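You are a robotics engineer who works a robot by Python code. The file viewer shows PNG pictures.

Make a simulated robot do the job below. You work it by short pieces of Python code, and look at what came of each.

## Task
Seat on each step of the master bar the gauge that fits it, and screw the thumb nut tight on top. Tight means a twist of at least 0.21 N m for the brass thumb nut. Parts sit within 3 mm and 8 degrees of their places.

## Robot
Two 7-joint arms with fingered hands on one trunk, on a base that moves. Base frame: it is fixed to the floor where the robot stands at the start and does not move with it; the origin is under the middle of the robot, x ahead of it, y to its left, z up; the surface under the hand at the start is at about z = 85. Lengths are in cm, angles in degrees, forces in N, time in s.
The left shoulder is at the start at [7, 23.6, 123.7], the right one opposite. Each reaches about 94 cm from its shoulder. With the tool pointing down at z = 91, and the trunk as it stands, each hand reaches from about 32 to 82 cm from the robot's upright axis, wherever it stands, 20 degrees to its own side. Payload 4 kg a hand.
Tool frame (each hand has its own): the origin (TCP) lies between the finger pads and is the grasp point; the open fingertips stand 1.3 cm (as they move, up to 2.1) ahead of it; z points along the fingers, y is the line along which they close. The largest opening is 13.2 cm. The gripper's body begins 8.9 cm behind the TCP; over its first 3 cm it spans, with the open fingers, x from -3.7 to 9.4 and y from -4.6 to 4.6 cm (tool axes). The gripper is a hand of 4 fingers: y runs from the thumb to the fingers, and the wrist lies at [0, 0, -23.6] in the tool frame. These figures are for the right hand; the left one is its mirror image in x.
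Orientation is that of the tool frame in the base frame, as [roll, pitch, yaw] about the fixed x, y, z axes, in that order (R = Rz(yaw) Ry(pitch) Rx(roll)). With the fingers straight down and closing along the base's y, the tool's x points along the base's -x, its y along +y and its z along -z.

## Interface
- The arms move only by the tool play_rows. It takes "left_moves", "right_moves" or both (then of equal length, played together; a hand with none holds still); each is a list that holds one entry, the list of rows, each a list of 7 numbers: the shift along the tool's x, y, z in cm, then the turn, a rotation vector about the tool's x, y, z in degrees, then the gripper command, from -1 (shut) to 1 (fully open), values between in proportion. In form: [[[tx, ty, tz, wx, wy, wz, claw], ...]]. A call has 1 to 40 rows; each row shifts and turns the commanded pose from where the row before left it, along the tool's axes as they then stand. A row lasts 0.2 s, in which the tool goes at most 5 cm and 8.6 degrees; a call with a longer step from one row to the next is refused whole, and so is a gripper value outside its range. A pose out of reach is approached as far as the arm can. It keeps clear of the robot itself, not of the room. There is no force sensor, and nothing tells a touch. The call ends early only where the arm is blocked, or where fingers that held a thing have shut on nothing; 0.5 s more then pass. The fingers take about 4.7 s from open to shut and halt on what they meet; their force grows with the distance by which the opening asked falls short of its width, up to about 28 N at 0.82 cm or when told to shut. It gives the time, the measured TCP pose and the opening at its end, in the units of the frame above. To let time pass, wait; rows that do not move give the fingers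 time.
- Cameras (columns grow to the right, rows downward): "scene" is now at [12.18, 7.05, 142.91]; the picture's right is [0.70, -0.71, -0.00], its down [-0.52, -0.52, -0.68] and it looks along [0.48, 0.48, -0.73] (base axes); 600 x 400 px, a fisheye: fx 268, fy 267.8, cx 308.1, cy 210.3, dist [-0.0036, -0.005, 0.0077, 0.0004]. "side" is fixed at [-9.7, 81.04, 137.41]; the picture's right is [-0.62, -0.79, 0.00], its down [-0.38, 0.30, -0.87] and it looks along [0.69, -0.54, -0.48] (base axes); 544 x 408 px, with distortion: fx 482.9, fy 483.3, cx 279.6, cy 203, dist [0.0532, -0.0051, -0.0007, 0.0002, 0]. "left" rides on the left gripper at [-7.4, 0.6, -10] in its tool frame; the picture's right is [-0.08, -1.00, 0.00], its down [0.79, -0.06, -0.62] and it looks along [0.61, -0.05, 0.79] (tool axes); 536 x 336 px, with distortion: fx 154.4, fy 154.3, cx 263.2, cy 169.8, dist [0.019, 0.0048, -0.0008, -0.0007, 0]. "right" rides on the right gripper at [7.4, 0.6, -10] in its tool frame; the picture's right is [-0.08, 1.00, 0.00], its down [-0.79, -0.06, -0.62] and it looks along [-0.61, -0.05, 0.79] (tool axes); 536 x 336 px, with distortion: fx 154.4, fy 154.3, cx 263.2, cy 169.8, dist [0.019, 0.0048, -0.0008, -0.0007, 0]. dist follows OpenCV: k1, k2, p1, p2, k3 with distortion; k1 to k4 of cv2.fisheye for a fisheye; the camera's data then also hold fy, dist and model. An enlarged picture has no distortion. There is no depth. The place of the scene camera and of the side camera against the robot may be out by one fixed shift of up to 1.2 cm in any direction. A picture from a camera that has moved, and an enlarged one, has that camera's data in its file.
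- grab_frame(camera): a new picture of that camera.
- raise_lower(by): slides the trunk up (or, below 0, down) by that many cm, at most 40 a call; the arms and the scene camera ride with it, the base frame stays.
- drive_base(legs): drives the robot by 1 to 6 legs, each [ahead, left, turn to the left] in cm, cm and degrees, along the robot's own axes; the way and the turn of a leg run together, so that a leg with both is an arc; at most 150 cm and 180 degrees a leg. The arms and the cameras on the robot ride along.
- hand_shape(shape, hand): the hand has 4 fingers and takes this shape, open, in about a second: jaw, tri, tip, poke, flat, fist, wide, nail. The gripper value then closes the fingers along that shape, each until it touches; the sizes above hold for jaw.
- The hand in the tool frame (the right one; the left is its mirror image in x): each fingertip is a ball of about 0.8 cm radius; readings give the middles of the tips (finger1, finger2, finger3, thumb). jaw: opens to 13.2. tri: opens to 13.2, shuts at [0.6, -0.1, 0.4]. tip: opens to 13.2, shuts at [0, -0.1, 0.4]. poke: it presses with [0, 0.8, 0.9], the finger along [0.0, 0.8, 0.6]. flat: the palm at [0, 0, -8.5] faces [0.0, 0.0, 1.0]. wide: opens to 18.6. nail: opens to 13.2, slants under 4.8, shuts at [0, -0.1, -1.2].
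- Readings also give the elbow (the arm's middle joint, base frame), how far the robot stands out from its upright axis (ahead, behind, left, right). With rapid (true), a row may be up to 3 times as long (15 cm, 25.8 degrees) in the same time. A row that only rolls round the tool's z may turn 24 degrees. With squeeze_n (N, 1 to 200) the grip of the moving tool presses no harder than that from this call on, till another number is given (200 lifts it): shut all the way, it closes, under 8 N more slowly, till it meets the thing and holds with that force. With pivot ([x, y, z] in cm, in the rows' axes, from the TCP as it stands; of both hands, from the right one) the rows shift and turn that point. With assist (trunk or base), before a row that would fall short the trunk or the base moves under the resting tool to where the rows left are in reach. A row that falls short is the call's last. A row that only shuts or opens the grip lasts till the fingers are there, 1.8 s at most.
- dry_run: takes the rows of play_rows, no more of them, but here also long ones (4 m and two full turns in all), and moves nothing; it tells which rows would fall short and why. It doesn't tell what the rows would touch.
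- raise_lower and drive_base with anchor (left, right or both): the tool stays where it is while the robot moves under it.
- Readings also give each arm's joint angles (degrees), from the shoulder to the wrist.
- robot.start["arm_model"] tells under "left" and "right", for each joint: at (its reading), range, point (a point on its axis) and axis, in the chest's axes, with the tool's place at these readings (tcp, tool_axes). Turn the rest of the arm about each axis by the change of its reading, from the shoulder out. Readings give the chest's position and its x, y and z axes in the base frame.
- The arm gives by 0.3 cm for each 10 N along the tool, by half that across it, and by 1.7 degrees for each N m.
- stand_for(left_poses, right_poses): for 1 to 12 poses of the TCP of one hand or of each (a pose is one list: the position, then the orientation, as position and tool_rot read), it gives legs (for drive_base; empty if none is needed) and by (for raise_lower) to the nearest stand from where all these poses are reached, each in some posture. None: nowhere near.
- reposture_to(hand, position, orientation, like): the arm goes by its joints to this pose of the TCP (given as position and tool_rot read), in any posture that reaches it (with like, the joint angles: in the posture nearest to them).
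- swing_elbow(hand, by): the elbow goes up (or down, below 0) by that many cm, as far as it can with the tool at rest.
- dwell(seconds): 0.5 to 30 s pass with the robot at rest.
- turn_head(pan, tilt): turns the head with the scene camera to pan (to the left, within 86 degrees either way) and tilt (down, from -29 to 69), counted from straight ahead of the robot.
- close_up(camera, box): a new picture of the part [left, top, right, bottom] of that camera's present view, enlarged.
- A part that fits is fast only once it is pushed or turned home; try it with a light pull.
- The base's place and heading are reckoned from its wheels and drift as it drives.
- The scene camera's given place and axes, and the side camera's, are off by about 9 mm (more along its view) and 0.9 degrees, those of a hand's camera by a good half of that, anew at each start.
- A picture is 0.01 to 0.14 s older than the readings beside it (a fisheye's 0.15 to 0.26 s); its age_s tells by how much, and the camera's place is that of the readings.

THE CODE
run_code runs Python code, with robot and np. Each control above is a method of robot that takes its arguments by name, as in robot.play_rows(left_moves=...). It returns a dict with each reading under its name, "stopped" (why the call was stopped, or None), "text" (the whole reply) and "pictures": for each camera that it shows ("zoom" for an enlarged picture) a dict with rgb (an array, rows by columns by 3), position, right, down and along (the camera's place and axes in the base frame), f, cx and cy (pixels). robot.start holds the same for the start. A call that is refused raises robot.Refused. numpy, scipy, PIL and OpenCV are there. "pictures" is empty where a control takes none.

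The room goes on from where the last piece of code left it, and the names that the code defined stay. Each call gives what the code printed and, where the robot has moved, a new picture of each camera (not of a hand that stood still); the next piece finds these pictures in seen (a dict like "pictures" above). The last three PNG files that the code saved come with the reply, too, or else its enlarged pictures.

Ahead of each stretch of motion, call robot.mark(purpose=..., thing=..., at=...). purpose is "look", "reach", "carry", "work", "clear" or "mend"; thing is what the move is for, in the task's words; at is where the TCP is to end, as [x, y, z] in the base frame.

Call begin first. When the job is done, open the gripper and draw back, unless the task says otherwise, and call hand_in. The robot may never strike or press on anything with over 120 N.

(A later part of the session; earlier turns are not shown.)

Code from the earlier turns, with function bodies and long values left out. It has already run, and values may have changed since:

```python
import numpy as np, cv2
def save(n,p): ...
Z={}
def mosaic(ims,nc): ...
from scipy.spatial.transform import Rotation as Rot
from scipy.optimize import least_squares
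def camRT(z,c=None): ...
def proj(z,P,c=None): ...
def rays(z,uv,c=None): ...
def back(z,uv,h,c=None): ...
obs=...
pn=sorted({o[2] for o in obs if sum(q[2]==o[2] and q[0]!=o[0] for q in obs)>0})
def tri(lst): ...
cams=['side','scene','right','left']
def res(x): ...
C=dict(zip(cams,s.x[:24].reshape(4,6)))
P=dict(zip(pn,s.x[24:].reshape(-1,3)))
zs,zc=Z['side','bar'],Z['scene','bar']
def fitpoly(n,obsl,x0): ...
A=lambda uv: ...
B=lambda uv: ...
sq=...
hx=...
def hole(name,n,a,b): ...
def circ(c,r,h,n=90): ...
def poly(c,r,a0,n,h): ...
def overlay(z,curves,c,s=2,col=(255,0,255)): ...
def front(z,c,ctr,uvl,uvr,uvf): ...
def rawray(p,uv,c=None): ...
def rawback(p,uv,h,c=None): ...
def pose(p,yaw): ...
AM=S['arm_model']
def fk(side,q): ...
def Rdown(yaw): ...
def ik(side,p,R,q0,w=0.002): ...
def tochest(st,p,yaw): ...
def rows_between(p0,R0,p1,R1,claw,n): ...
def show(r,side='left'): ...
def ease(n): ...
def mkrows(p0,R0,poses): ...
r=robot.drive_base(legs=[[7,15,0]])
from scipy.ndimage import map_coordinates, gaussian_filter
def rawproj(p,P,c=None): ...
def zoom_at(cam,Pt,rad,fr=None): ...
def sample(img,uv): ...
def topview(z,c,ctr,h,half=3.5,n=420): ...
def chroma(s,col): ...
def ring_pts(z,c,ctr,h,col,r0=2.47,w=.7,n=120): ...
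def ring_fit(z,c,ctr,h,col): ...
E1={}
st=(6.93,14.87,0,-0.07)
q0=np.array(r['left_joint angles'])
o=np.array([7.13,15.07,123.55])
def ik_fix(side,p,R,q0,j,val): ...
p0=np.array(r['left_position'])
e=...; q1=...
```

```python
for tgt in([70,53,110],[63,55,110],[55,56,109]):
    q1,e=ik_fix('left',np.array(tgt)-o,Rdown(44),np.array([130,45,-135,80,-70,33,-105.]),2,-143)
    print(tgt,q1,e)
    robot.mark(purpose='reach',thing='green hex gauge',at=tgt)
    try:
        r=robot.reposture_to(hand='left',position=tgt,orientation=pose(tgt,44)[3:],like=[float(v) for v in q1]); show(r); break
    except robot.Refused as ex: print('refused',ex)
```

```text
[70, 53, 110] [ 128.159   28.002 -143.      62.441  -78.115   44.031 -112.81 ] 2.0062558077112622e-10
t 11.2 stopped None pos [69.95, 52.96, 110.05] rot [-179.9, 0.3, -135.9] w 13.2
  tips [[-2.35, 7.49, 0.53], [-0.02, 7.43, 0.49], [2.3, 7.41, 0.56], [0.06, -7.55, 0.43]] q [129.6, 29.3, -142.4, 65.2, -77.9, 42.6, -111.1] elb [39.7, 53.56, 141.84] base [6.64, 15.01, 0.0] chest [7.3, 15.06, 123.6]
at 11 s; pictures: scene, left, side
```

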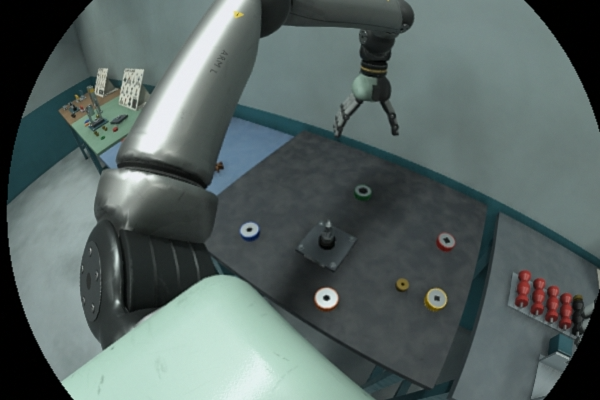

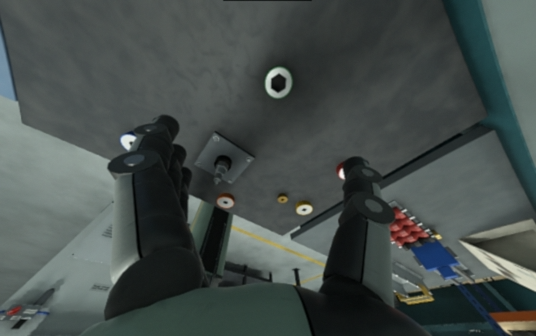

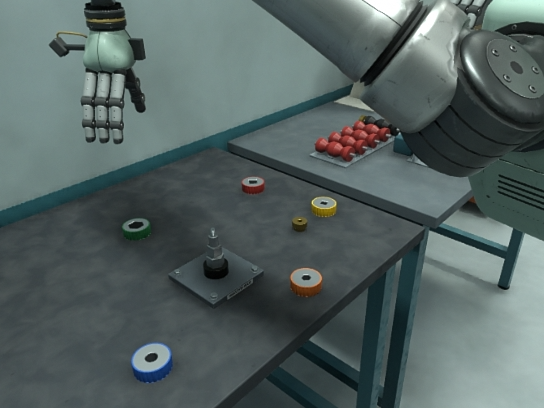

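```python
RO=[]  # ring observations: (cam, epoch, name, zoom, uv)
def add_ring(cam,ep,n,z,ctr=None,h=None,col=None):
    ctr=P[n] if ctr is None else ctr
    x,uv,e=ring_fit(z,C[cam],ctr,ctr[2] if h is None else h,col or n); print(cam,ep,n,x[:2]-ctr[:2],round(x[2],3),len(uv),round(e,4))
    RO.append((cam,ep,n,z,uv[::4]))
import io,contextlib
with contextlib.redirect_stdout(io.StringIO()):
  for ep,D in enumerate((Z,E1)):
    for (cam,n),z in D.items():
        if n in('green','red','blue','yellow','orange'): add_ring(cam,ep,n,z)
for n in('green','orange','yellow'): add_ring('left',2,n,zoom_at('left',P[n],4.5,seen['left']))
E2tip=zoom_at('left',P['tip']-[0,0,3],5,seen['left'])
def claw(w): return float(np.clip(w/13.2*2-1,-1,1))
cmd={'p':np.array([70,53,110.]),'R':Rdown(44),'c':1.0}
def play(poses,dry=False,**kw):
    rows=mkrows(cmd['p'],cmd['R'],poses)
    if dry: return print(robot.dry_run(left_moves=[rows])['text'])
    r=robot.play_rows(left_moves=[rows],**kw)
    cmd.update(p=np.array(poses[-1][0],float),R=poses[-1][1],c=poses[-1][2]); show(r)
    if r['stopped'] or 'short' in r['text']: print(r['text'])
    print('  cmd',cmd['p'],'err',np.array(r['left_position'])-cmd['p'],np.degrees(Rot.from_matrix(Rot.from_euler('xyz',r['left_tool_rot'],degrees=True).as_matrix()@cmd['R'].T).as_rotvec()))
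    return r
def slerp(R0,R1,u): return R0@Rot.from_rotvec(Rot.from_matrix(R0.T@R1).as_rotvec()*u).as_matrix()
def line(p1,R1=None,c1=None,n=6,start=None,lin=False):
    p0,R0,c0=start or (cmd['p'],cmd['R'],cmd['c']); R1=R0 if R1 is None else R1; c1=c0 if c1 is None else c1
    us=np.arange(1,n+1)/n if lin else ease(n)
    return [(p0+(np.array(p1)-p0)*u,slerp(R0,R1,u),c1) for u in us]
robot.mark(purpose='reach',thing='green hex gauge',at=[73.15,52.45,87.3])
ps=line([73.15,52.45,92],Rdown(44),claw(7.6),10); play(ps,dry=True)
r=play(ps)
z=zoom_at('left',P['green'],4.5); add_ring('left',3,'green',z); save('m1.png',z)
```

```text
left 2 green [0.36  0.398] 2.44 120 0.0026
left 2 orange [0.51  0.511] 2.415 120 0.0068
left 2 yellow [0.348 0.474] 2.432 120 0.0071
every row is in reach
left fingertips at the last pose, as now bent (base frame): [[69.7, 59.4, 91.5], [68.0, 57.8, 91.5], [66.4, 56.2, 91.5], [78.4, 47.0, 91.6]]
t 13.7 stopped None pos [73.22, 52.47, 91.94] rot [180.0, 0.1, -135.9] w 7.59
  tips [[-2.25, 4.59, 0.47], [0.0, 4.56, 0.46], [2.32, 4.49, 0.45], [0.03, -4.67, 0.43]] q [105.6, 31.4, -129.8, 57.8, -69.5, 27.5, -109.0] elb [44.31, 54.51, 130.14] base [6.64, 15.01, 0.0] chest [7.47, 14.98, 123.64]
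  cmd [73.15 52.45 92.  ] err [ 0.07  0.02 -0.06] [ 0.07  -0.072  0.1  ]
left 3 green [0.243 0.364] 2.421 120 0.0043
at 14 s; pictures: scene, left, side, m1.png
```

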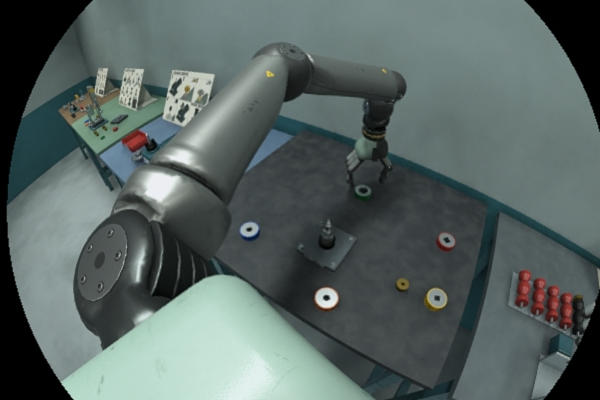

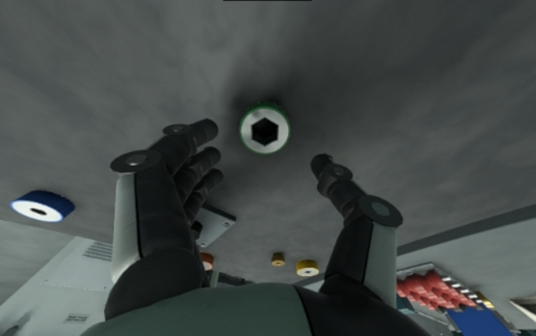

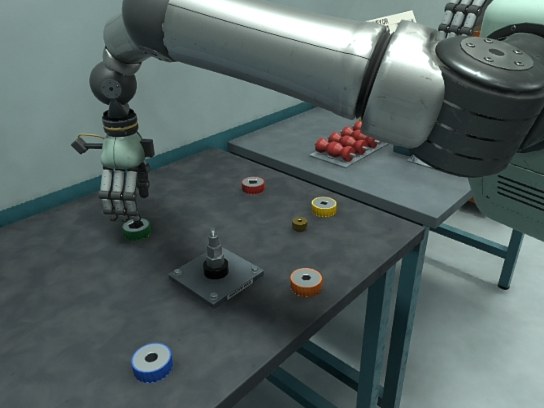

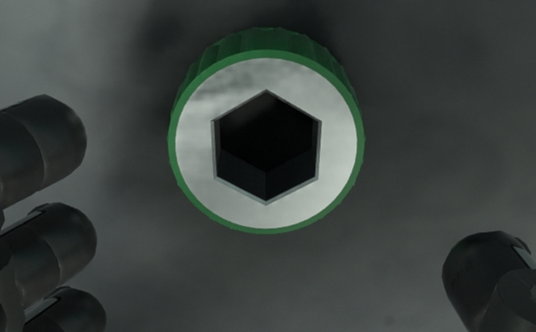

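```python
add_ring('left',3,'blue',zoom_at('left',P['blue'],5,seen['left']))
for n in('red','blue','orange','yellow'): add_ring('scene',3,n,zoom_at('scene',P[n],4.5,seen['scene']))
PO=[(o_[0],0,o_[2],Z[o_[0],o_[1]],np.array(o_[3])) for o_ in obs if o_[2] in('tip','nut','bNL','bNR')]
PO+=[('scene',1,'tip',E1['scene','tip'],np.array((302,227))),('left',1,'tip',E1['left','tip'],np.array((294,178))),('right',1,'tip',E1['right','tip'],np.array((388,222.5))),('scene',1,'nut',E1['scene','nut'],np.array((292.5,292))),('left',1,'nut',E1['left','nut'],np.array((267,148)))]
FO=[] # fixed known points: cam,ep,zoom,P,uv,sigma
def compose(z,c,d=None):
    R,p=camRT(z,c)
    if d is not None:
        Q=Rot.from_euler('z',d[2],degrees=True).as_matrix(); p=Q@p+[d[0],d[1],0]; R=Q@R
    return dict(position=p,right=R[:,0],down=R[:,1],along=R[:,2],f=z['f'],cx=z['cx'],cy=z['cy'])
CE={}
def BA():
    global C,P,R_IN,CE
    keys=sorted({(o[0],o[1]) for o in RO+PO+FO if o[0]!='side'})
    def un(x):
        return dict(zip(cams,x[:24].reshape(4,6))),dict(zip(pn,x[24:24+3*len(pn)].reshape(-1,3))),x[24+3*len(pn):27+3*len(pn)],x[27+3*len(pn)],dict(zip(keys,x[28+3*len(pn):].reshape(-1,6)))
    def f(x):
        Cc,Pp,dr,rad,ce=un(x); r=[]
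        def cz(cam,ep,z): return compose(z,Cc[cam]+ce.get((cam,ep),0),dr if ep==0 and cam!='side' else None)
        for cam,ep,n,z,uv in RO:
            zz=cz(cam,ep,z); q=back(zz,uv,Pp[n][2]); r.append((np.linalg.norm(q[:,:2]-Pp[n][:2],axis=1)-rad)/.025)
        for cam,ep,n,z,uv in PO: r.append((proj(cz(cam,ep,z),Pp[n])[0]-uv)/1.0)
        for cam,ep,z,Q,uv,sg in FO: r.append((proj(cz(cam,ep,z),Q)[0]-uv)/sg)
        for cam in cams:
            s=1 if cam in('side','scene') else .55
            r+=[Cc[cam][:3]/(np.array([.7,.7,.9])*(1 if s==1 else .4)),Cc[cam][3:]/(.55*s)]
        for k in keys: r+=[ce[k][:3]/.05,ce[k][3:]/.1]
        zs=np.array([Pp[n][2] for n in['green','red','blue','yellow','orange']]); r+=[(zs-zs.mean())/0.01,dr/np.array([.3,.3,.3])]
        return np.concatenate(r)
    s=least_squares(f,np.r_[np.concatenate([C[c] for c in cams]),np.concatenate([P[n] for n in pn]),0,0,0,2.435,np.zeros(6*len(keys))])
    C,P,dr,R_IN,CE=un(s.x); sd=np.sqrt(np.diag(np.linalg.inv(s.jac.T@s.jac)))
    print('cost',s.cost,'drift',dr,'r',R_IN)
    for c in cams: print(c,C[c],un(sd)[0][c])
    for n in pn: print(n,P[n],un(sd)[1][n])
    for k in CE: print(k,CE[k])
BA()
def tips_world(r):
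    R=Rot.from_euler('xyz',r['left_tool_rot'],degrees=True).as_matrix(); return np.array(r['left_position'])+np.array(r['left_fingertips'])@R.T
def ball(z,c,ctr,rad=.8):
    R,p=camRT(z,c); d=ctr-p; d/=np.linalg.norm(d); a=np.cross(d,[.1,.2,1]); a/=np.linalg.norm(a); b=np.cross(d,a); t=np.linspace(0,2*np.pi,50)
    return ctr+rad*(np.outer(np.cos(t),a)+np.outer(np.sin(t),b))
T3=tips_world(r); r3=r
ZT={cam:zoom_at(cam,np.array(r['left_position'])-[0,0,1],6.2) for cam in('left','side','scene')}
for i,cam in enumerate(ZT): save(f'm{i+1}.png',overlay(ZT[cam],[ball(ZT[cam],C[cam],t) for t in T3],C[cam]))
```

```text
left 3 blue [1.046 0.157] 2.365 118 0.0145
scene 3 red [0.074 0.045] 2.434 120 0.0034
scene 3 blue [0.062 0.112] 2.435 120 0.0033
scene 3 orange [0.044 0.091] 2.436 120 0.0022
scene 3 yellow [0.068 0.075] 2.434 120 0.0022
cost 34.18123467880534 drift [-0.026  0.016 -0.062] r 2.452271368838468
side [ 0.557 -0.677 -0.766 -0.201 -0.214  0.096] [0.166 0.196 0.18  0.019 0.103 0.058]
scene [-0.504  0.675 -0.262  0.282 -0.4   -0.147] [0.175 0.177 0.199 0.064 0.099 0.102]
right [ 0.091 -0.028  0.194 -0.227 -0.187  0.043] [0.162 0.184 0.206 0.078 0.104 0.115]
left [-0.082  0.081  0.021 -0.122 -0.217 -0.441] [0.104 0.156 0.179 0.074 0.09  0.101]
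bNL [45.349 51.476 86.609] [0.109 0.111 0.224]
bNR [47.072 42.014 86.659] [0.119 0.118 0.225]
blue [38.967 65.216 86.949] [0.099 0.107 0.222]
green [73.301 52.721 86.959] [0.109 0.108 0.222]
nut [54.117 25.707 86.962] [0.141 0.132 0.223]
orange [39.115 36.866 86.951] [0.127 0.125 0.222]
red [74.646 22.978 86.952] [0.15  0.135 0.222]
tip [50.907 47.615 95.132] [0.11  0.111 0.218]
yellow [56.612 16.706 86.954] [0.155 0.14  0.222]
('left', 0) [-0.009  0.012 -0.005 -0.013  0.001 -0.061]
('left', 1) [ 0.    -0.024  0.011  0.078  0.01   0.044]
('left', 2) [ 0.017  0.051  0.014 -0.084 -0.007 -0.021]
('left', 3) [-0.01  -0.037 -0.02   0.006 -0.028 -0.011]
('right', 0) [-0.006  0.005  0.01  -0.072 -0.043  0.064]
('right', 1) [ 0.009 -0.006 -0.006  0.047  0.022 -0.059]
('scene', 0) [-0.001  0.    -0.004  0.011  0.003  0.005]
('scene', 1) [-0.001  0.004 -0.001 -0.009 -0.004 -0.006]
('scene', 3) [-0.001 -0.001  0.004  0.007 -0.013 -0.003]
at 14 s; pictures: m1.png, m2.png, m3.png
```

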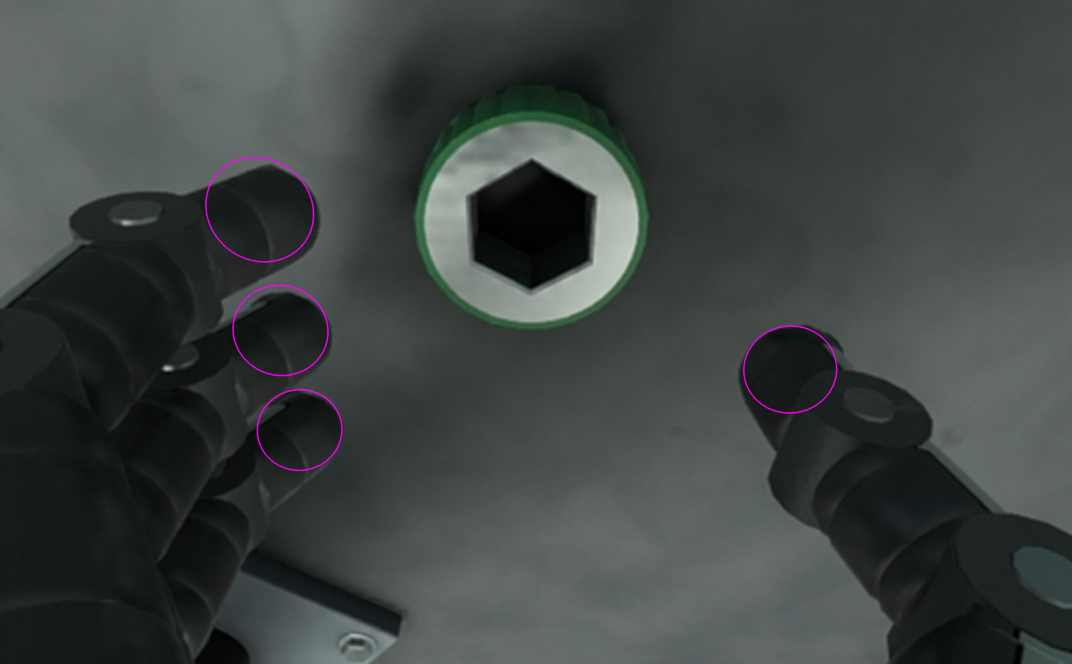

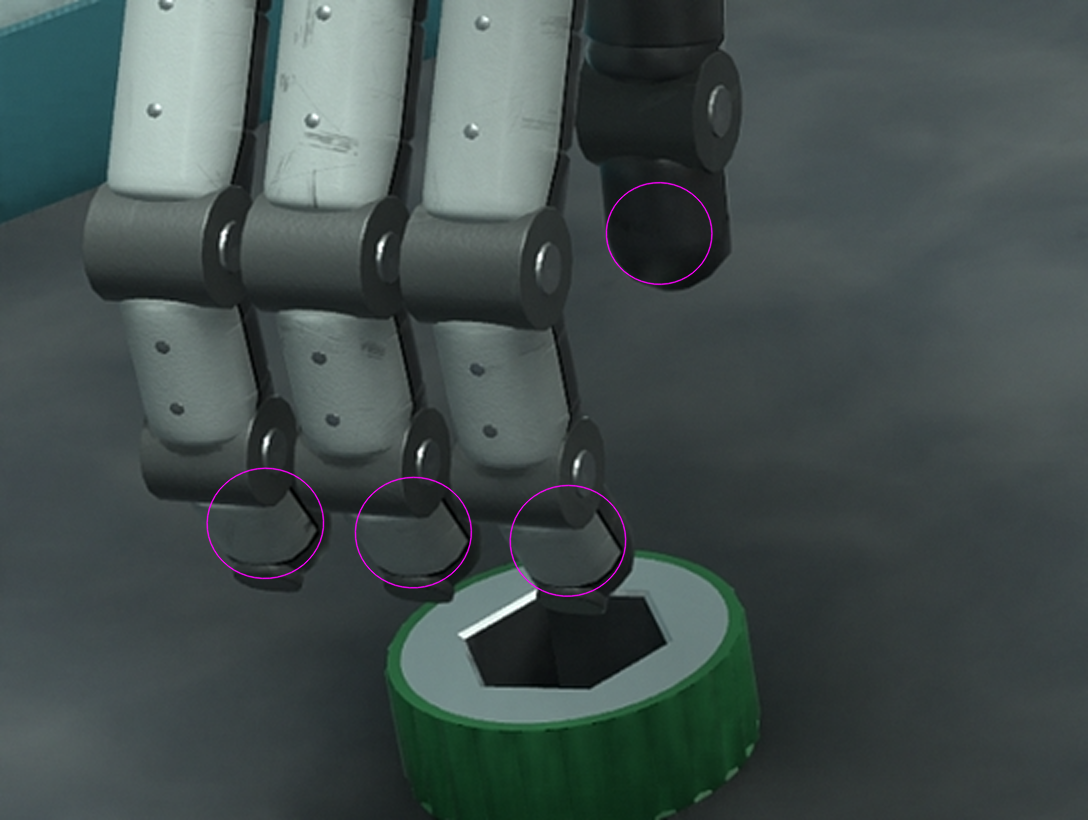

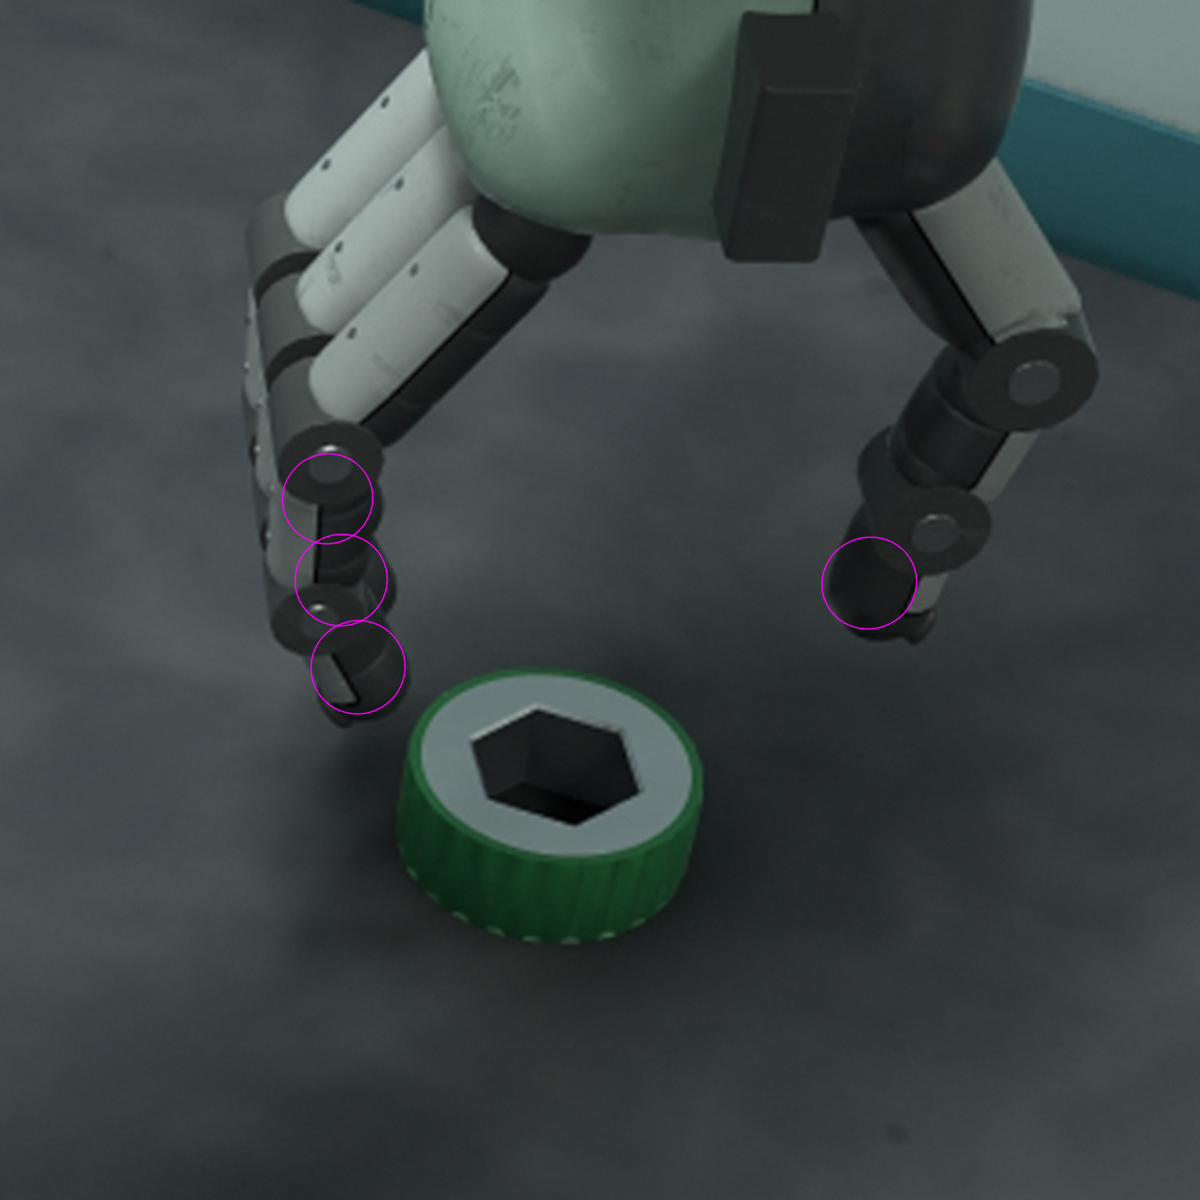

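```python
g=[73.3,52.7,86.6]
robot.mark(purpose='reach',thing='green hex gauge',at=g)
ps=line(g,n=6); ps+=[(ps[-1][0],ps[-1][1],-1)]
r=play(ps,squeeze_n=22)
ZT={cam:zoom_at(cam,np.array(r['left_position']),5) for cam in('left','side','scene')}
save('m1.png',mosaic([ZT[c]['rgb'] for c in ZT],3))
for cam in ZT:
    x,uv,e=ring_fit(ZT[cam],C[cam],P['green'],P['green'][2],'green'); print(cam,x,len(uv),e)
```

```text
t 17.9 stopped None pos [73.28, 52.78, 86.42] rot [179.9, 0.1, -135.9] w 4.28
  tips [[-2.31, 2.45, 0.51], [0.03, 3.29, 0.41], [2.21, 2.33, 0.44], [0.05, -3.24, 0.31]] q [97.3, 31.0, -125.1, 52.8, -67.7, 23.3, -111.2] elb [45.19, 53.97, 126.19] base [6.65, 15.01, 0.0] chest [7.41, 14.92, 123.87]
  cmd [73.3 52.7 86.6] err [-0.02  0.08 -0.18] [ 0.141 -0.002  0.1  ]
left [73.331 52.589  2.47 ] 120 0.004600311714492397
side [73.375 52.711  2.498] 45 0.0060442692984407605
scene [73.344 52.645  2.456] 120 0.011635717261926313
at 18 s; pictures: scene, left, side, m1.png
```

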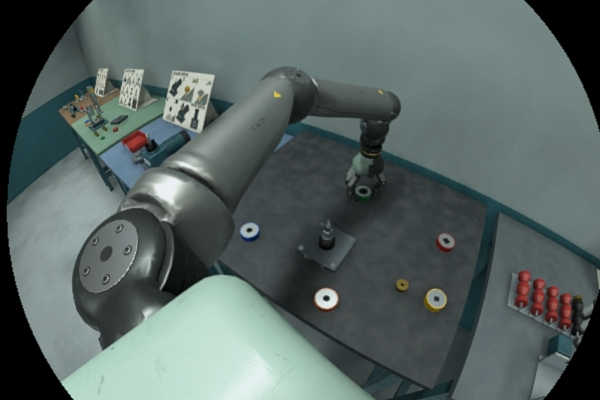

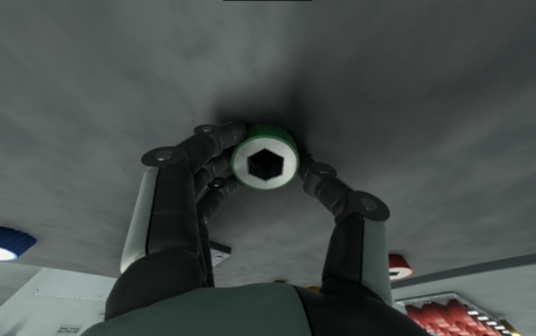

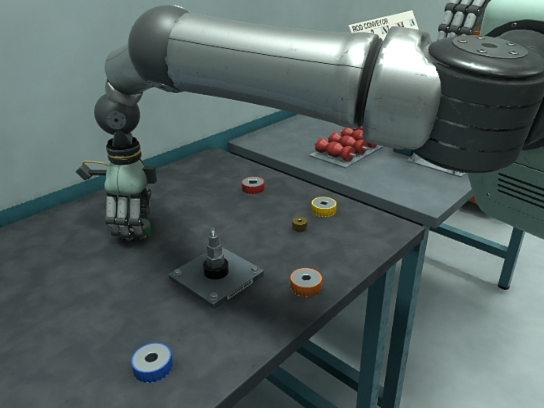

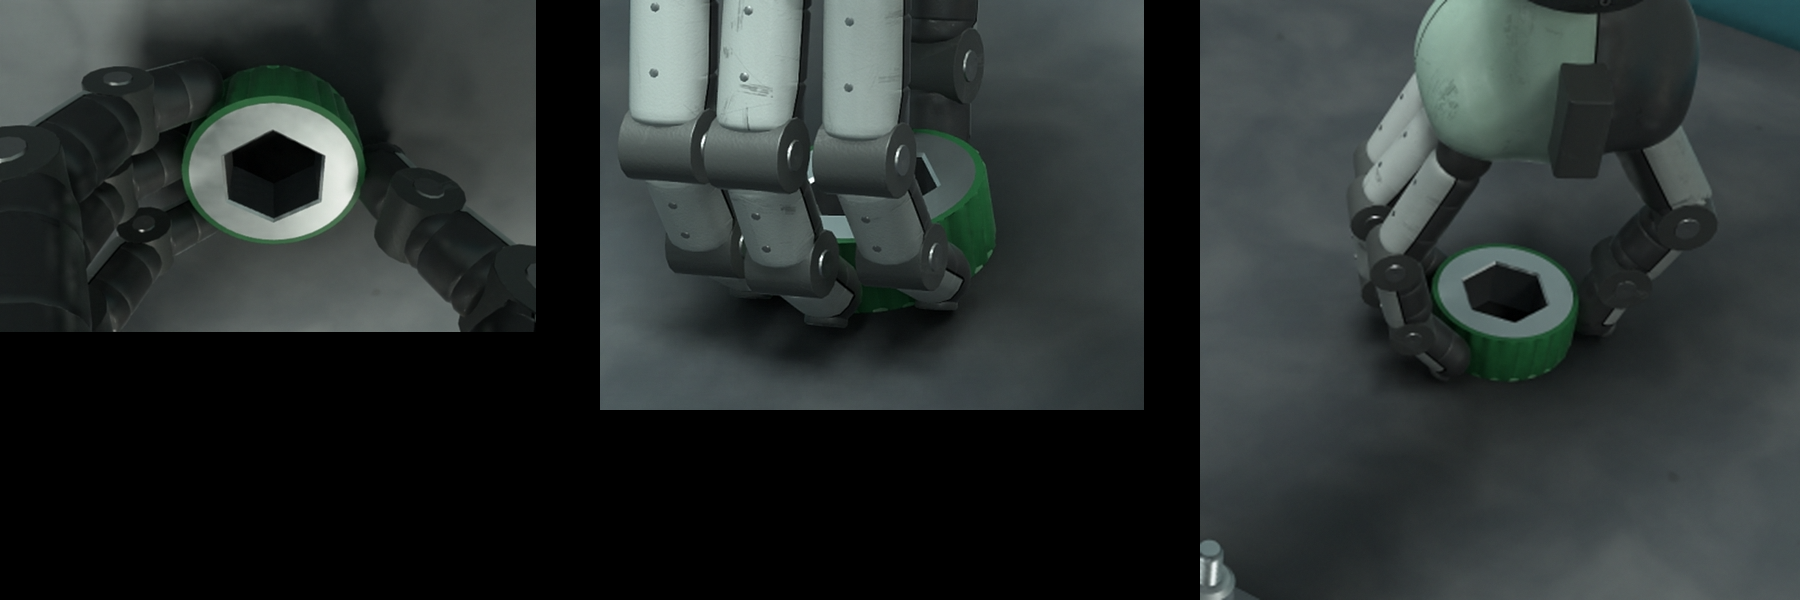

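```python
ZG0=ZT; rG0=r
def bez(ctrl,R1=None,c1=None,n=14,start=None,rot=(0.1,0.9)):
    p0,R0,c0=start or (cmd['p'],cmd['R'],cmd['c']); R1=R0 if R1 is None else R1; c1=c0 if c1 is None else c1
    from math import comb
    K=np.array([p0]+[np.array(c,float) for c in ctrl]); m=len(K)-1
    out=[]
    for u in ease(n):
        p=sum(comb(m,i)*u**i*(1-u)**(m-i)*K[i] for i in range(m+1)); w=np.clip((u-rot[0])/(rot[1]-rot[0]),0,1)
        out.append((p,slerp(R0,R1,w),c1))
    return out
bx,by=P['tip'][:2]
robot.mark(purpose='carry',thing='green hex gauge',at=[bx,by,89.4])
ps=bez([cmd['p']+[0,0,12],[bx+6,by,102],[bx,by,101],[bx,by,97.4]],Rdown(5.2),n=16); play(ps,dry=True)
r=play(ps)
ZT={cam:zoom_at(cam,np.array(r['left_position'])-[0,0,3],6) for cam in('left','side','scene')}
save('m1.png',mosaic([ZT[c]['rgb'] for c in ZT],3))
```

```text
every row is in reach
left fingertips at the last pose, as now bent (base frame): [[53.0, 50.3, 96.9], [50.6, 50.9, 96.9], [48.4, 49.7, 96.9], [51.2, 44.4, 97.1]]
t 21.7 stopped None pos [50.8, 47.52, 97.47] rot [-179.9, -0.2, -174.9] w 4.24
  tips [[-2.36, 2.41, 0.49], [0.03, 3.29, 0.41], [2.21, 2.33, 0.44], [0.05, -3.24, 0.31]] q [129.3, 59.4, -129.7, 122.1, -75.9, 13.6, -117.1] elb [30.32, 67.16, 135.0] base [6.64, 15.01, 0.0] chest [7.19, 15.06, 123.77]
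  cmd [50.907 47.615 97.4  ] err [-0.107 -0.095  0.07 ] [-0.118  0.19  -0.1  ]
at 22 s; pictures: scene, left, side, m1.png
```

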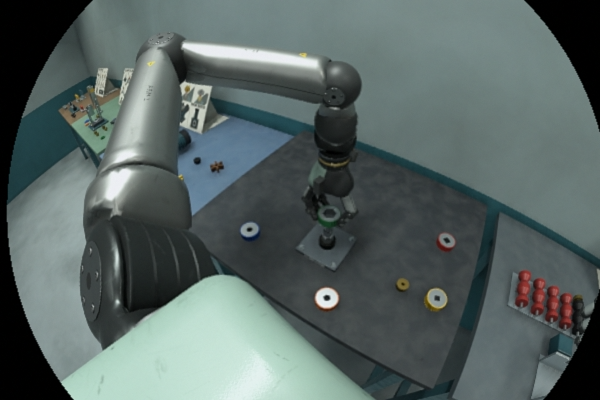

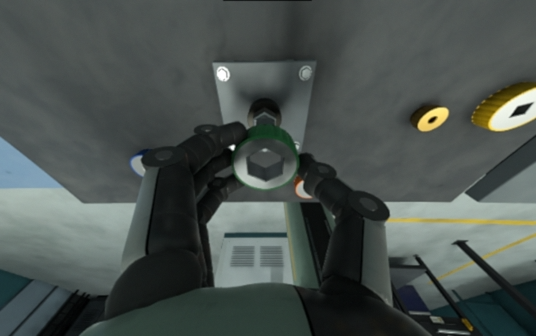

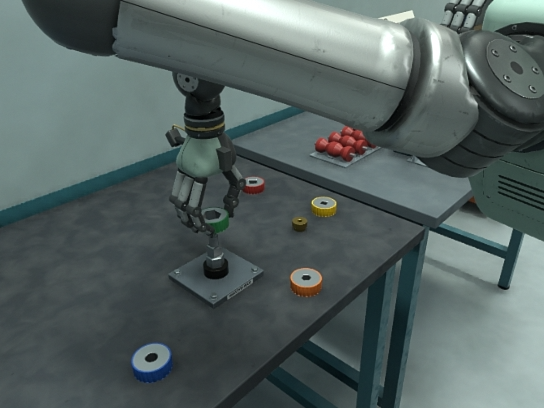

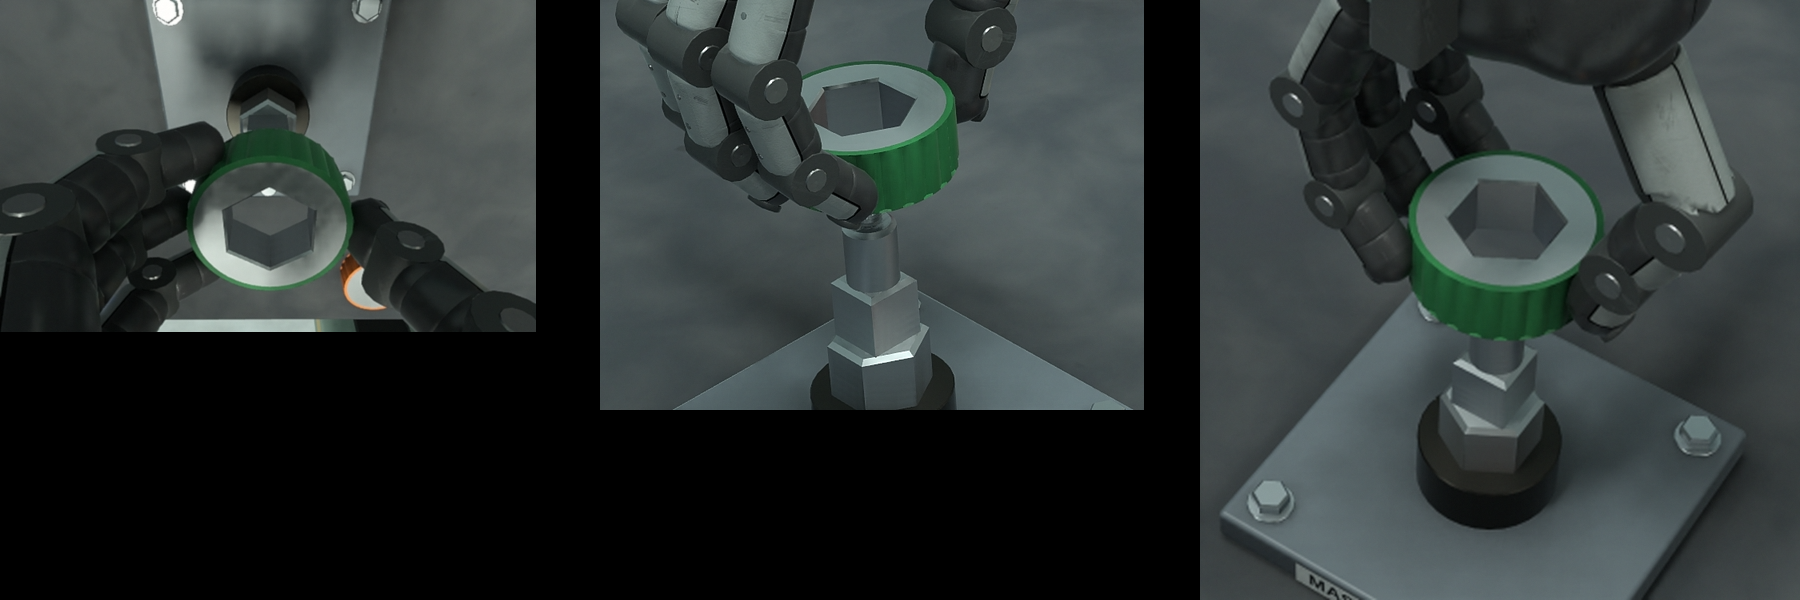

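```python
cs,cc=C['side'],C['scene']
sq2=[(z,C['side'] if z is zs else C['scene'],l,u) for z,_,l,u in sq if z is zs]; hx2=[(z,C['side'],l,u) for z,_,l,u in hx if z is zs]
dr0=np.array([-0.026,0.016,-0.062]); zc0=compose(zc,C['scene']+CE['scene',0],dr0)
sq2+=[(zc0,None,l,u) for z,_,l,u in sq if z is zc]; hx2+=[(zc0,None,l,u) for z,_,l,u in hx if z is zc]
SQ=fitpoly(4,sq2,[50.9,47.6,1.2,91.8,90])[0]; HX=fitpoly(6,hx2,[50.9,47.6,1.6,89.8,88])[0]; print(SQ,HX)
BAR=(SQ[:2]+HX[:2]+P['tip'][:2])/3; print(BAR)
def cam_fix(cam,names):
    fr=robot.grab_frame(camera=cam)['pictures'][cam]; L=[]
    for n in names:
        try:
            z=zoom_at(cam,P[n],4.5,fr); x,uv,e=ring_fit(z,C[cam],P[n],P[n][2],n)
            if len(uv)>70 and abs(x[2]-R_IN)<.05 and np.linalg.norm(x[:2]-P[n][:2])<.5: L.append((n,z,uv[::4]))
        except Exception as ex: pass
    def f(d): return np.concatenate([(np.linalg.norm(back(z,uv,P[n][2],C[cam]+d)[:,:2]-P[n][:2],axis=1)-R_IN)/.025 for n,z,uv in L]+[d[:3]/.05,d[3:]/.1])
    s=least_squares(f,np.zeros(6)); print(' fix',cam,[l[0] for l in L],s.x,round(s.cost,1)); return C[cam]+s.x
def local_cam(z,c,x):
    # camera expressed in the frame of a part with pose x (centre, tilt x, tilt y)
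    Q=Rot.from_rotvec(np.radians([x[3],x[4],0])).as_matrix(); R,p=camRT(z,c); R=Q.T@R; p=Q.T@(p-x[:3])
    return dict(position=p,right=R[:,0],down=R[:,1],along=R[:,2],f=z['f'],cx=z['cx'],cy=z['cy'],rgb=z['rgb'])
def ring3d(views,x0,col,ws=(.5,.2,.1),tilt_sd=5):
    x=np.array(x0,float)
    for w in ws:
        U=[ring_pts(local_cam(z,c,x),None,[0,0],0,col,R_IN,w) for z,c in views]
        f=lambda x:np.concatenate([np.linalg.norm(back(local_cam(z,c,x),uv,0)[:,:2],axis=1)-R_IN for (z,c),uv in zip(views,U)]+[x[3:]/tilt_sd*.01])
        s=least_squares(f,x,loss='cauchy',f_scale=.1); s=least_squares(f,s.x,loss='cauchy',f_scale=.015); x=s.x
    return x,[len(u) for u in U],round(float(np.median(abs(s.fun))),4)
def poly_angle(zl,n,apo,a_init=None):
    # strongest edges of a regular polygon with this apothem, in the part's top plane
    gray=zl['rgb']; best=[]
    angs=np.arange(0,360/n,.25) if a_init is None else a_init+np.arange(-8,8,.1)
    for a0 in angs:
        na=np.radians(a0+180/n+360/n*np.arange(n)); t=np.linspace(-.85,.85,25)*apo*np.tan(np.pi/n); sc=0
        ds=np.arange(-.08,.081,.01)
        N=np.c_[np.cos(na),np.sin(na)]; T=np.c_[-np.sin(na),np.cos(na)]
        Q=N[:,None,None,:]*(apo+ds)[None,None,:,None]+T[:,None,None,:]*t[None,:,None,None]
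        uv=proj(zl,np.c_[Q.reshape(-1,2),np.zeros(Q.size//2)]).reshape(*Q.shape)
        v=map_coordinates(gray[...,1].astype(float),[uv[...,1],uv[...,0]],order=1).mean(1)
        best.append((abs(v[:,2:]-v[:,:-2]).max(1)).sum())
    return angs[np.argmax(gaussian_filter(np.array(best),3))]%(360/n)
def held(r,col,n=0,apo=0,static=('orange','yellow','blue','red'),dz=.55,rad=4.2,low=1):
    p=np.array(r['left_position']); ZT={cam:zoom_at(cam,p-[0,0,low],rad) for cam in('left','side','scene')}
    cc_=cam_fix('scene',static); CC={'left':C['left'],'side':C['side'],'scene':cc_}
    x0=np.r_[p+[0,0,dz],0,0]
    xl=ring3d([(ZT['left'],C['left'])],x0,col); print(' left',xl,'in tcp',xl[0][:3]-p)
    xs=ring3d([(ZT['side'],C['side']),(ZT['scene'],cc_)],xl[0],col); print(' side+scene',xs,'off bar',xs[0][:2]-BAR)
    X={'left':xl[0],'side':xs[0],'scene':xs[0]}; ims=[]
    for cam in ZT:
        zl=local_cam(ZT[cam],CC[cam],X[cam]); cu=[circ([0,0],R_IN,0)]
        if n:
            a=poly_angle(zl,n,apo); print(' angle',cam,a); cu.append(poly([0,0],apo/np.cos(np.pi/n),a,n,0))
        Q=Rot.from_rotvec(np.radians([X[cam][3],X[cam][4],0])).as_matrix(); cu=[c@Q.T+X[cam][:3] for c in cu]
        cu+=[poly(BAR,HX[2],HX[3],6,HX[5]),circ(BAR,2.19,HX[5]-.05),circ(BAR,.3,P['tip'][2])]
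        ims.append(overlay(ZT[cam],cu,CC[cam],s=1.5))
    save('m1.png',mosaic(ims[:2],2)); save('m2.png',ims[2])
    return X,ZT,CC
X,ZT,CC=held(r,'green',6,1.44,rad=6,low=3)
print('at grasp',ring3d([(ZG0['left'],C['left'])],np.r_[P['green'],0,0],'green'))
```

```text
[50.92  47.607  1.257 55.655 91.749 89.914] [50.937 47.605  1.554 10.539 89.706 87.938]
[50.921 47.609]
 fix scene ['orange', 'yellow', 'blue', 'red'] [-0.02  -0.015 -0.001  0.008 -0.011 -0.013] 1.1
 left (array([50.759, 47.548, 97.887, -0.469,  0.322]), [120], 0.0007) in tcp [-0.041  0.028  0.417]
 side+scene (array([50.822, 47.562, 97.832, -0.594,  0.489]), [67, 98], 0.0056) off bar [-0.099 -0.047]
 angle left 10.5
 angle side 10.75
 angle scene 10.75
at grasp (array([73.362, 52.628, 87.026, -0.134, -0.092]), [120], 0.0006)
at 22 s; pictures: m1.png, m2.png
```

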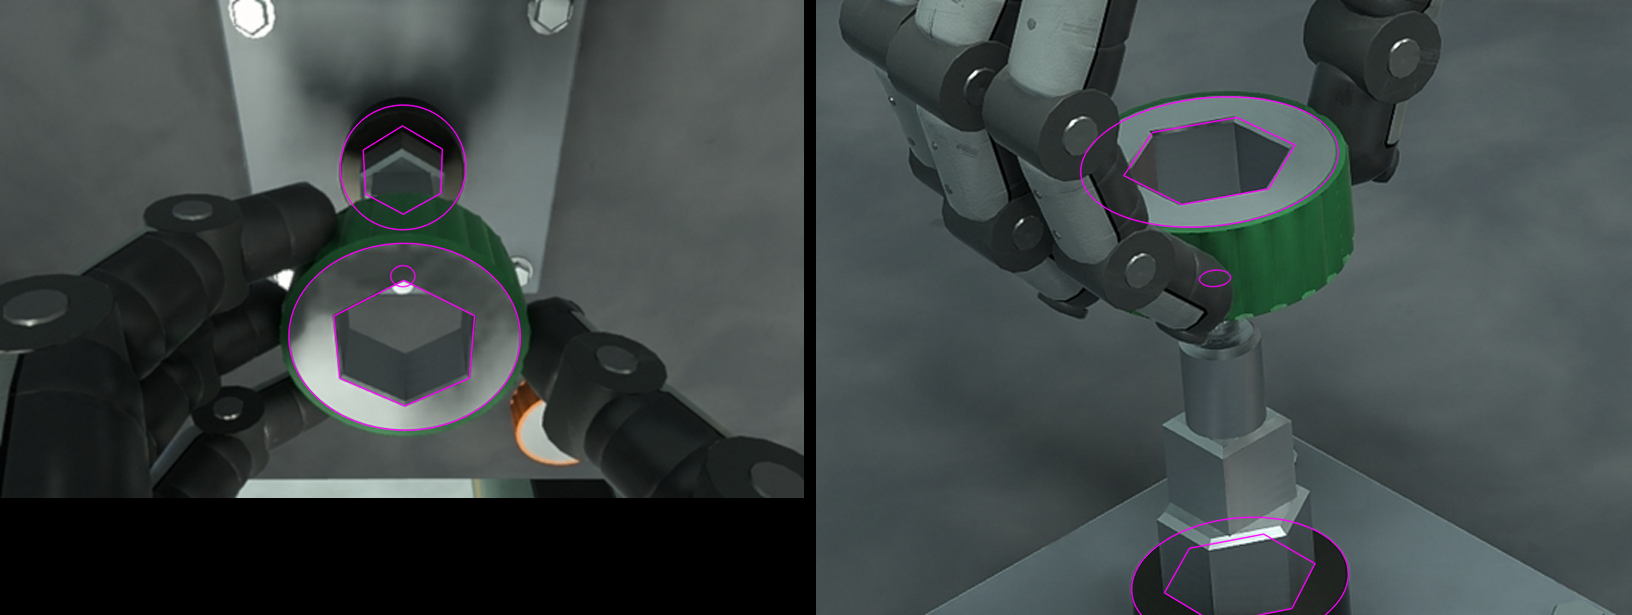

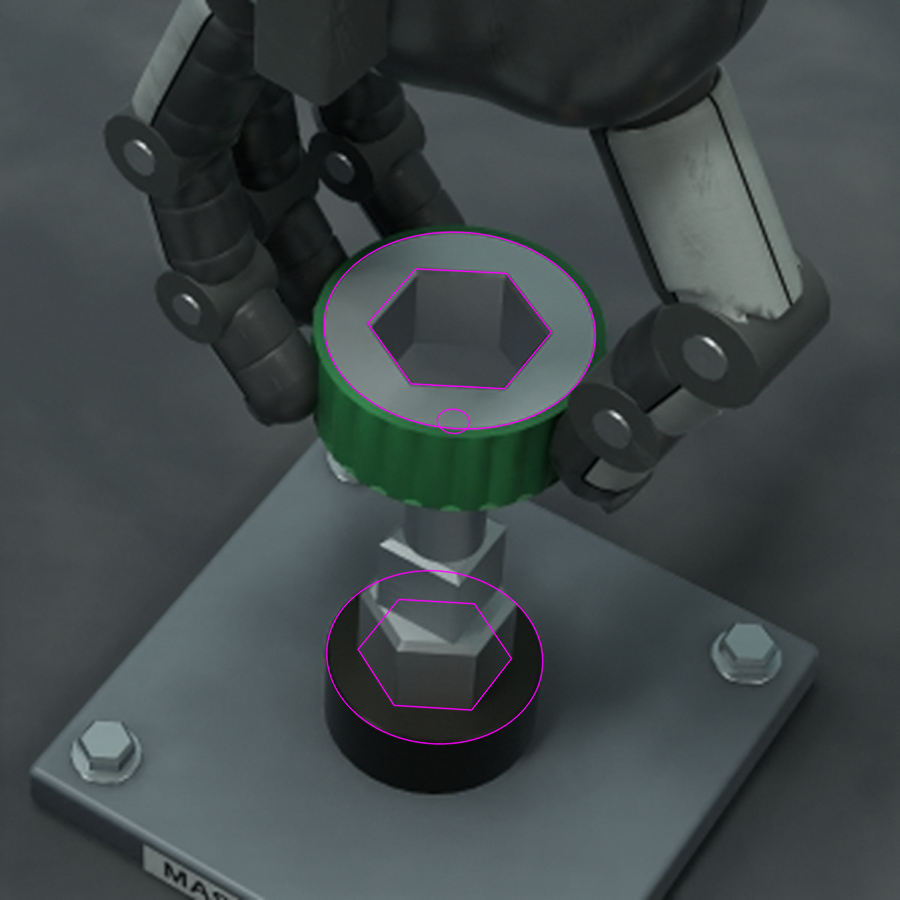

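```python
def tilt(R,ax,ay,az=0): return Rot.from_rotvec(np.radians([ax,ay,az])).as_matrix()@R
p=cmd['p']+[.10,.05,0]
r=play(bez([[p[0],p[1],96],[p[0],p[1],94],[p[0],p[1],91.85]],tilt(cmd['R'],.45,-.4,-.1),n=8))
X,ZT,CC=held(r,'green',6,1.44,dz=.42)
```

```text
t 23.9 stopped None pos [51.03, 47.8, 91.88] rot [179.5, 0.4, -174.9] w 4.24
  tips [[-2.36, 2.41, 0.49], [0.03, 3.29, 0.41], [2.21, 2.33, 0.44], [0.05, -3.24, 0.31]] q [122.7, 58.3, -133.0, 121.2, -69.5, 6.2, -117.0] elb [32.11, 66.64, 132.83] base [6.64, 15.01, 0.0] chest [7.19, 15.05, 123.81]
  cmd [51.007 47.665 91.85 ] err [0.023 0.135 0.03 ] [0.084 0.046 0.002]
 fix scene ['orange', 'yellow', 'blue', 'red'] [-0.023 -0.018  0.001  0.011 -0.009 -0.017] 1.3
 left (array([51.085, 47.644, 92.162, -0.029, -0.248]), [112], 0.0003) in tcp [ 0.055 -0.156  0.282]
 side+scene (array([51.042, 47.694, 92.306, -0.126, -0.248]), [65, 101], 0.0048) off bar [0.121 0.085]
 angle left 10.5
 angle side 10.75
 angle scene 10.5
at 24 s; pictures: scene, left, side, m1.png, m2.png
```

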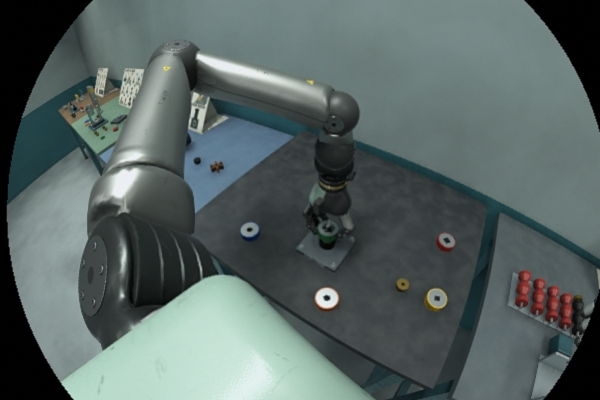

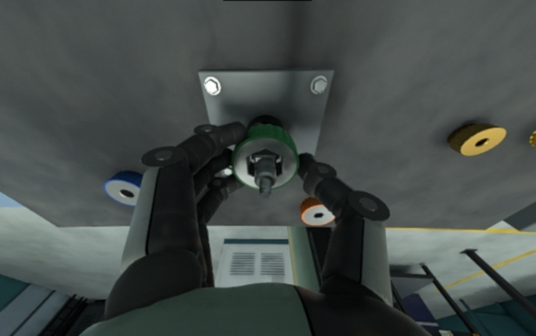

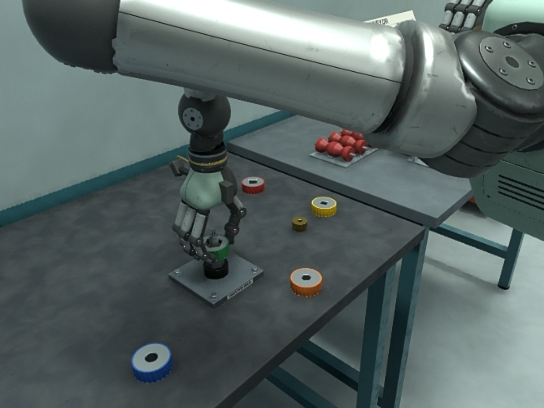

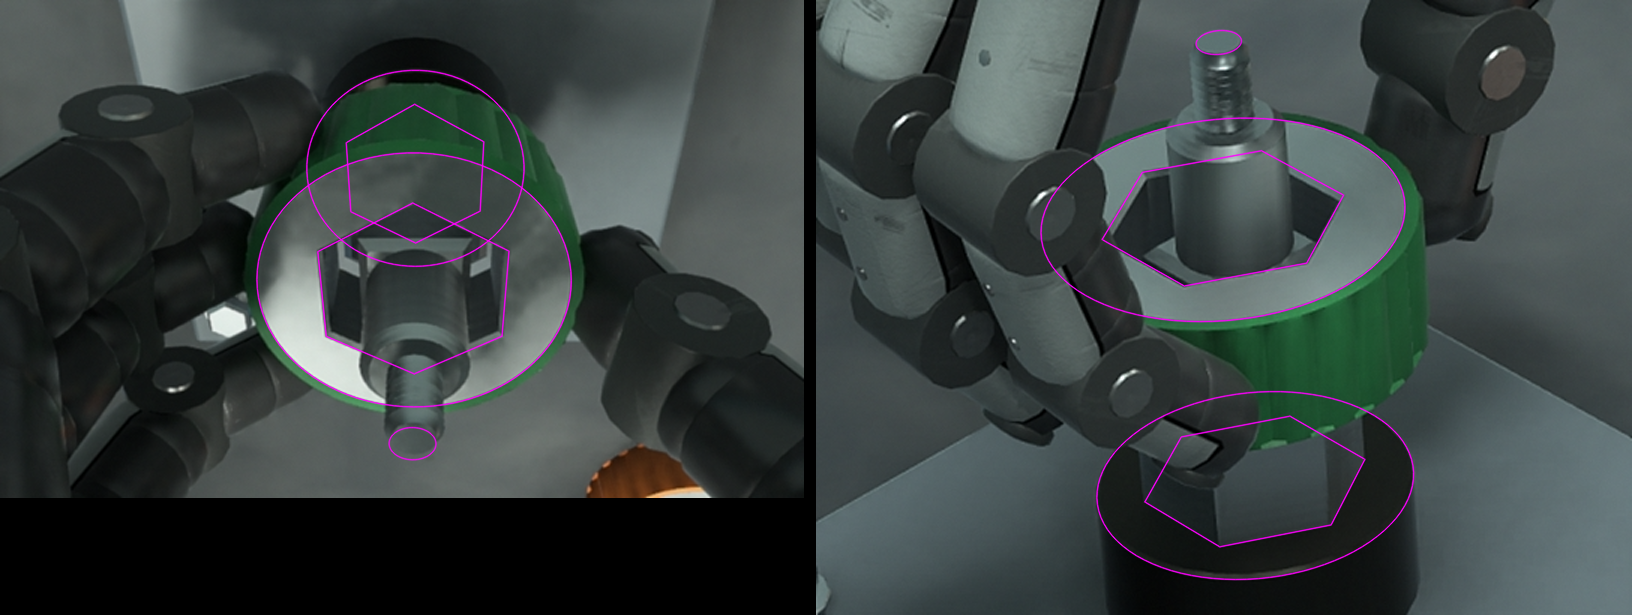

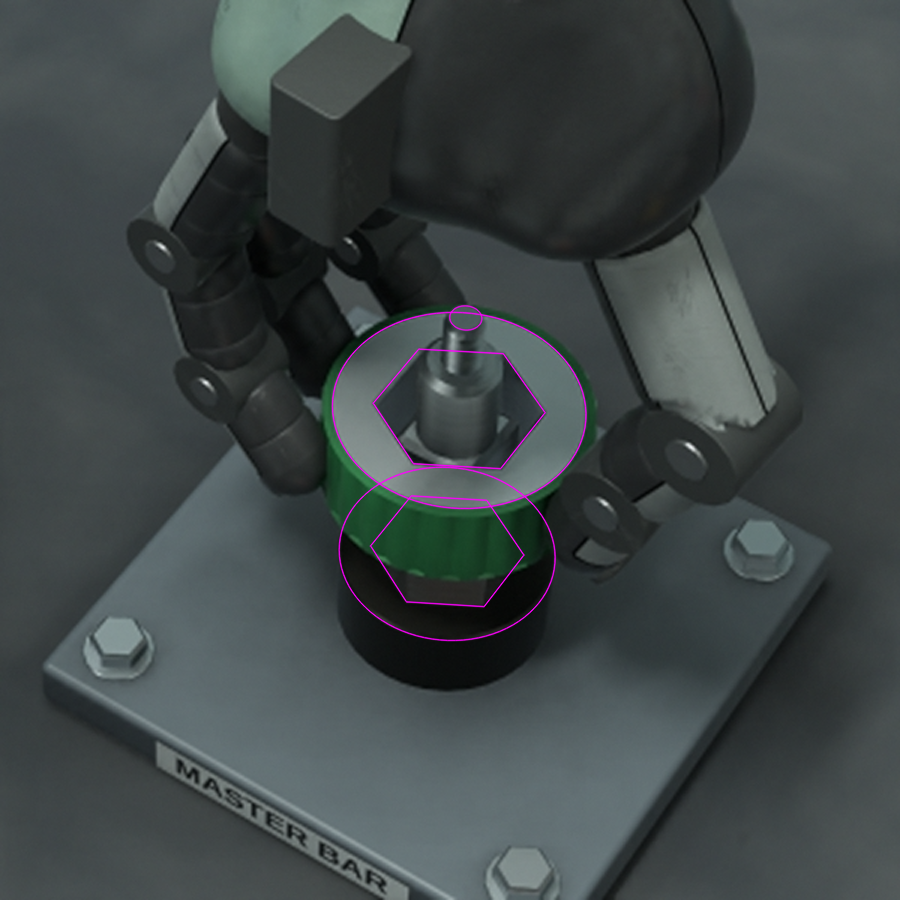

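```python
p=cmd['p']+[-.10,-.07,0]
ps=line([p[0],p[1],91.6],n=2,lin=True); ps+=line([p[0],p[1],89.25],n=9,start=ps[-1],lin=True)
r=play(ps)
X,ZT,CC=held(r,'green',6,1.44,dz=.42)
```

```text
t 26.3 stopped None pos [50.92, 47.62, 89.41] rot [179.5, 0.4, -175.0] w 4.22
  tips [[-2.36, 2.41, 0.49], [0.03, 3.29, 0.41], [2.21, 2.33, 0.44], [0.05, -3.24, 0.31]] q [117.1, 58.9, -130.1, 120.3, -69.3, 2.9, -117.7] elb [32.79, 66.94, 130.73] base [6.64, 15.01, 0.0] chest [7.22, 15.19, 123.54]
  cmd [50.907 47.595 89.25 ] err [0.013 0.025 0.16 ] [ 0.084  0.046 -0.098]
 fix scene ['orange', 'yellow', 'blue', 'red'] [-0.003 -0.008  0.034  0.009 -0.019 -0.005] 1.5
 left (array([50.974, 47.596, 89.892,  0.104,  0.018]), [101], 0.0006) in tcp [ 0.054 -0.024  0.482]
 side+scene (array([51.001, 47.638, 89.968, -0.735, -0.221]), [57, 91], 0.0093) off bar [0.08  0.029]
 angle left 10.75
 angle side 9.75
 angle scene 10.0
at 26 s; pictures: scene, left, side, m1.png, m2.png
```

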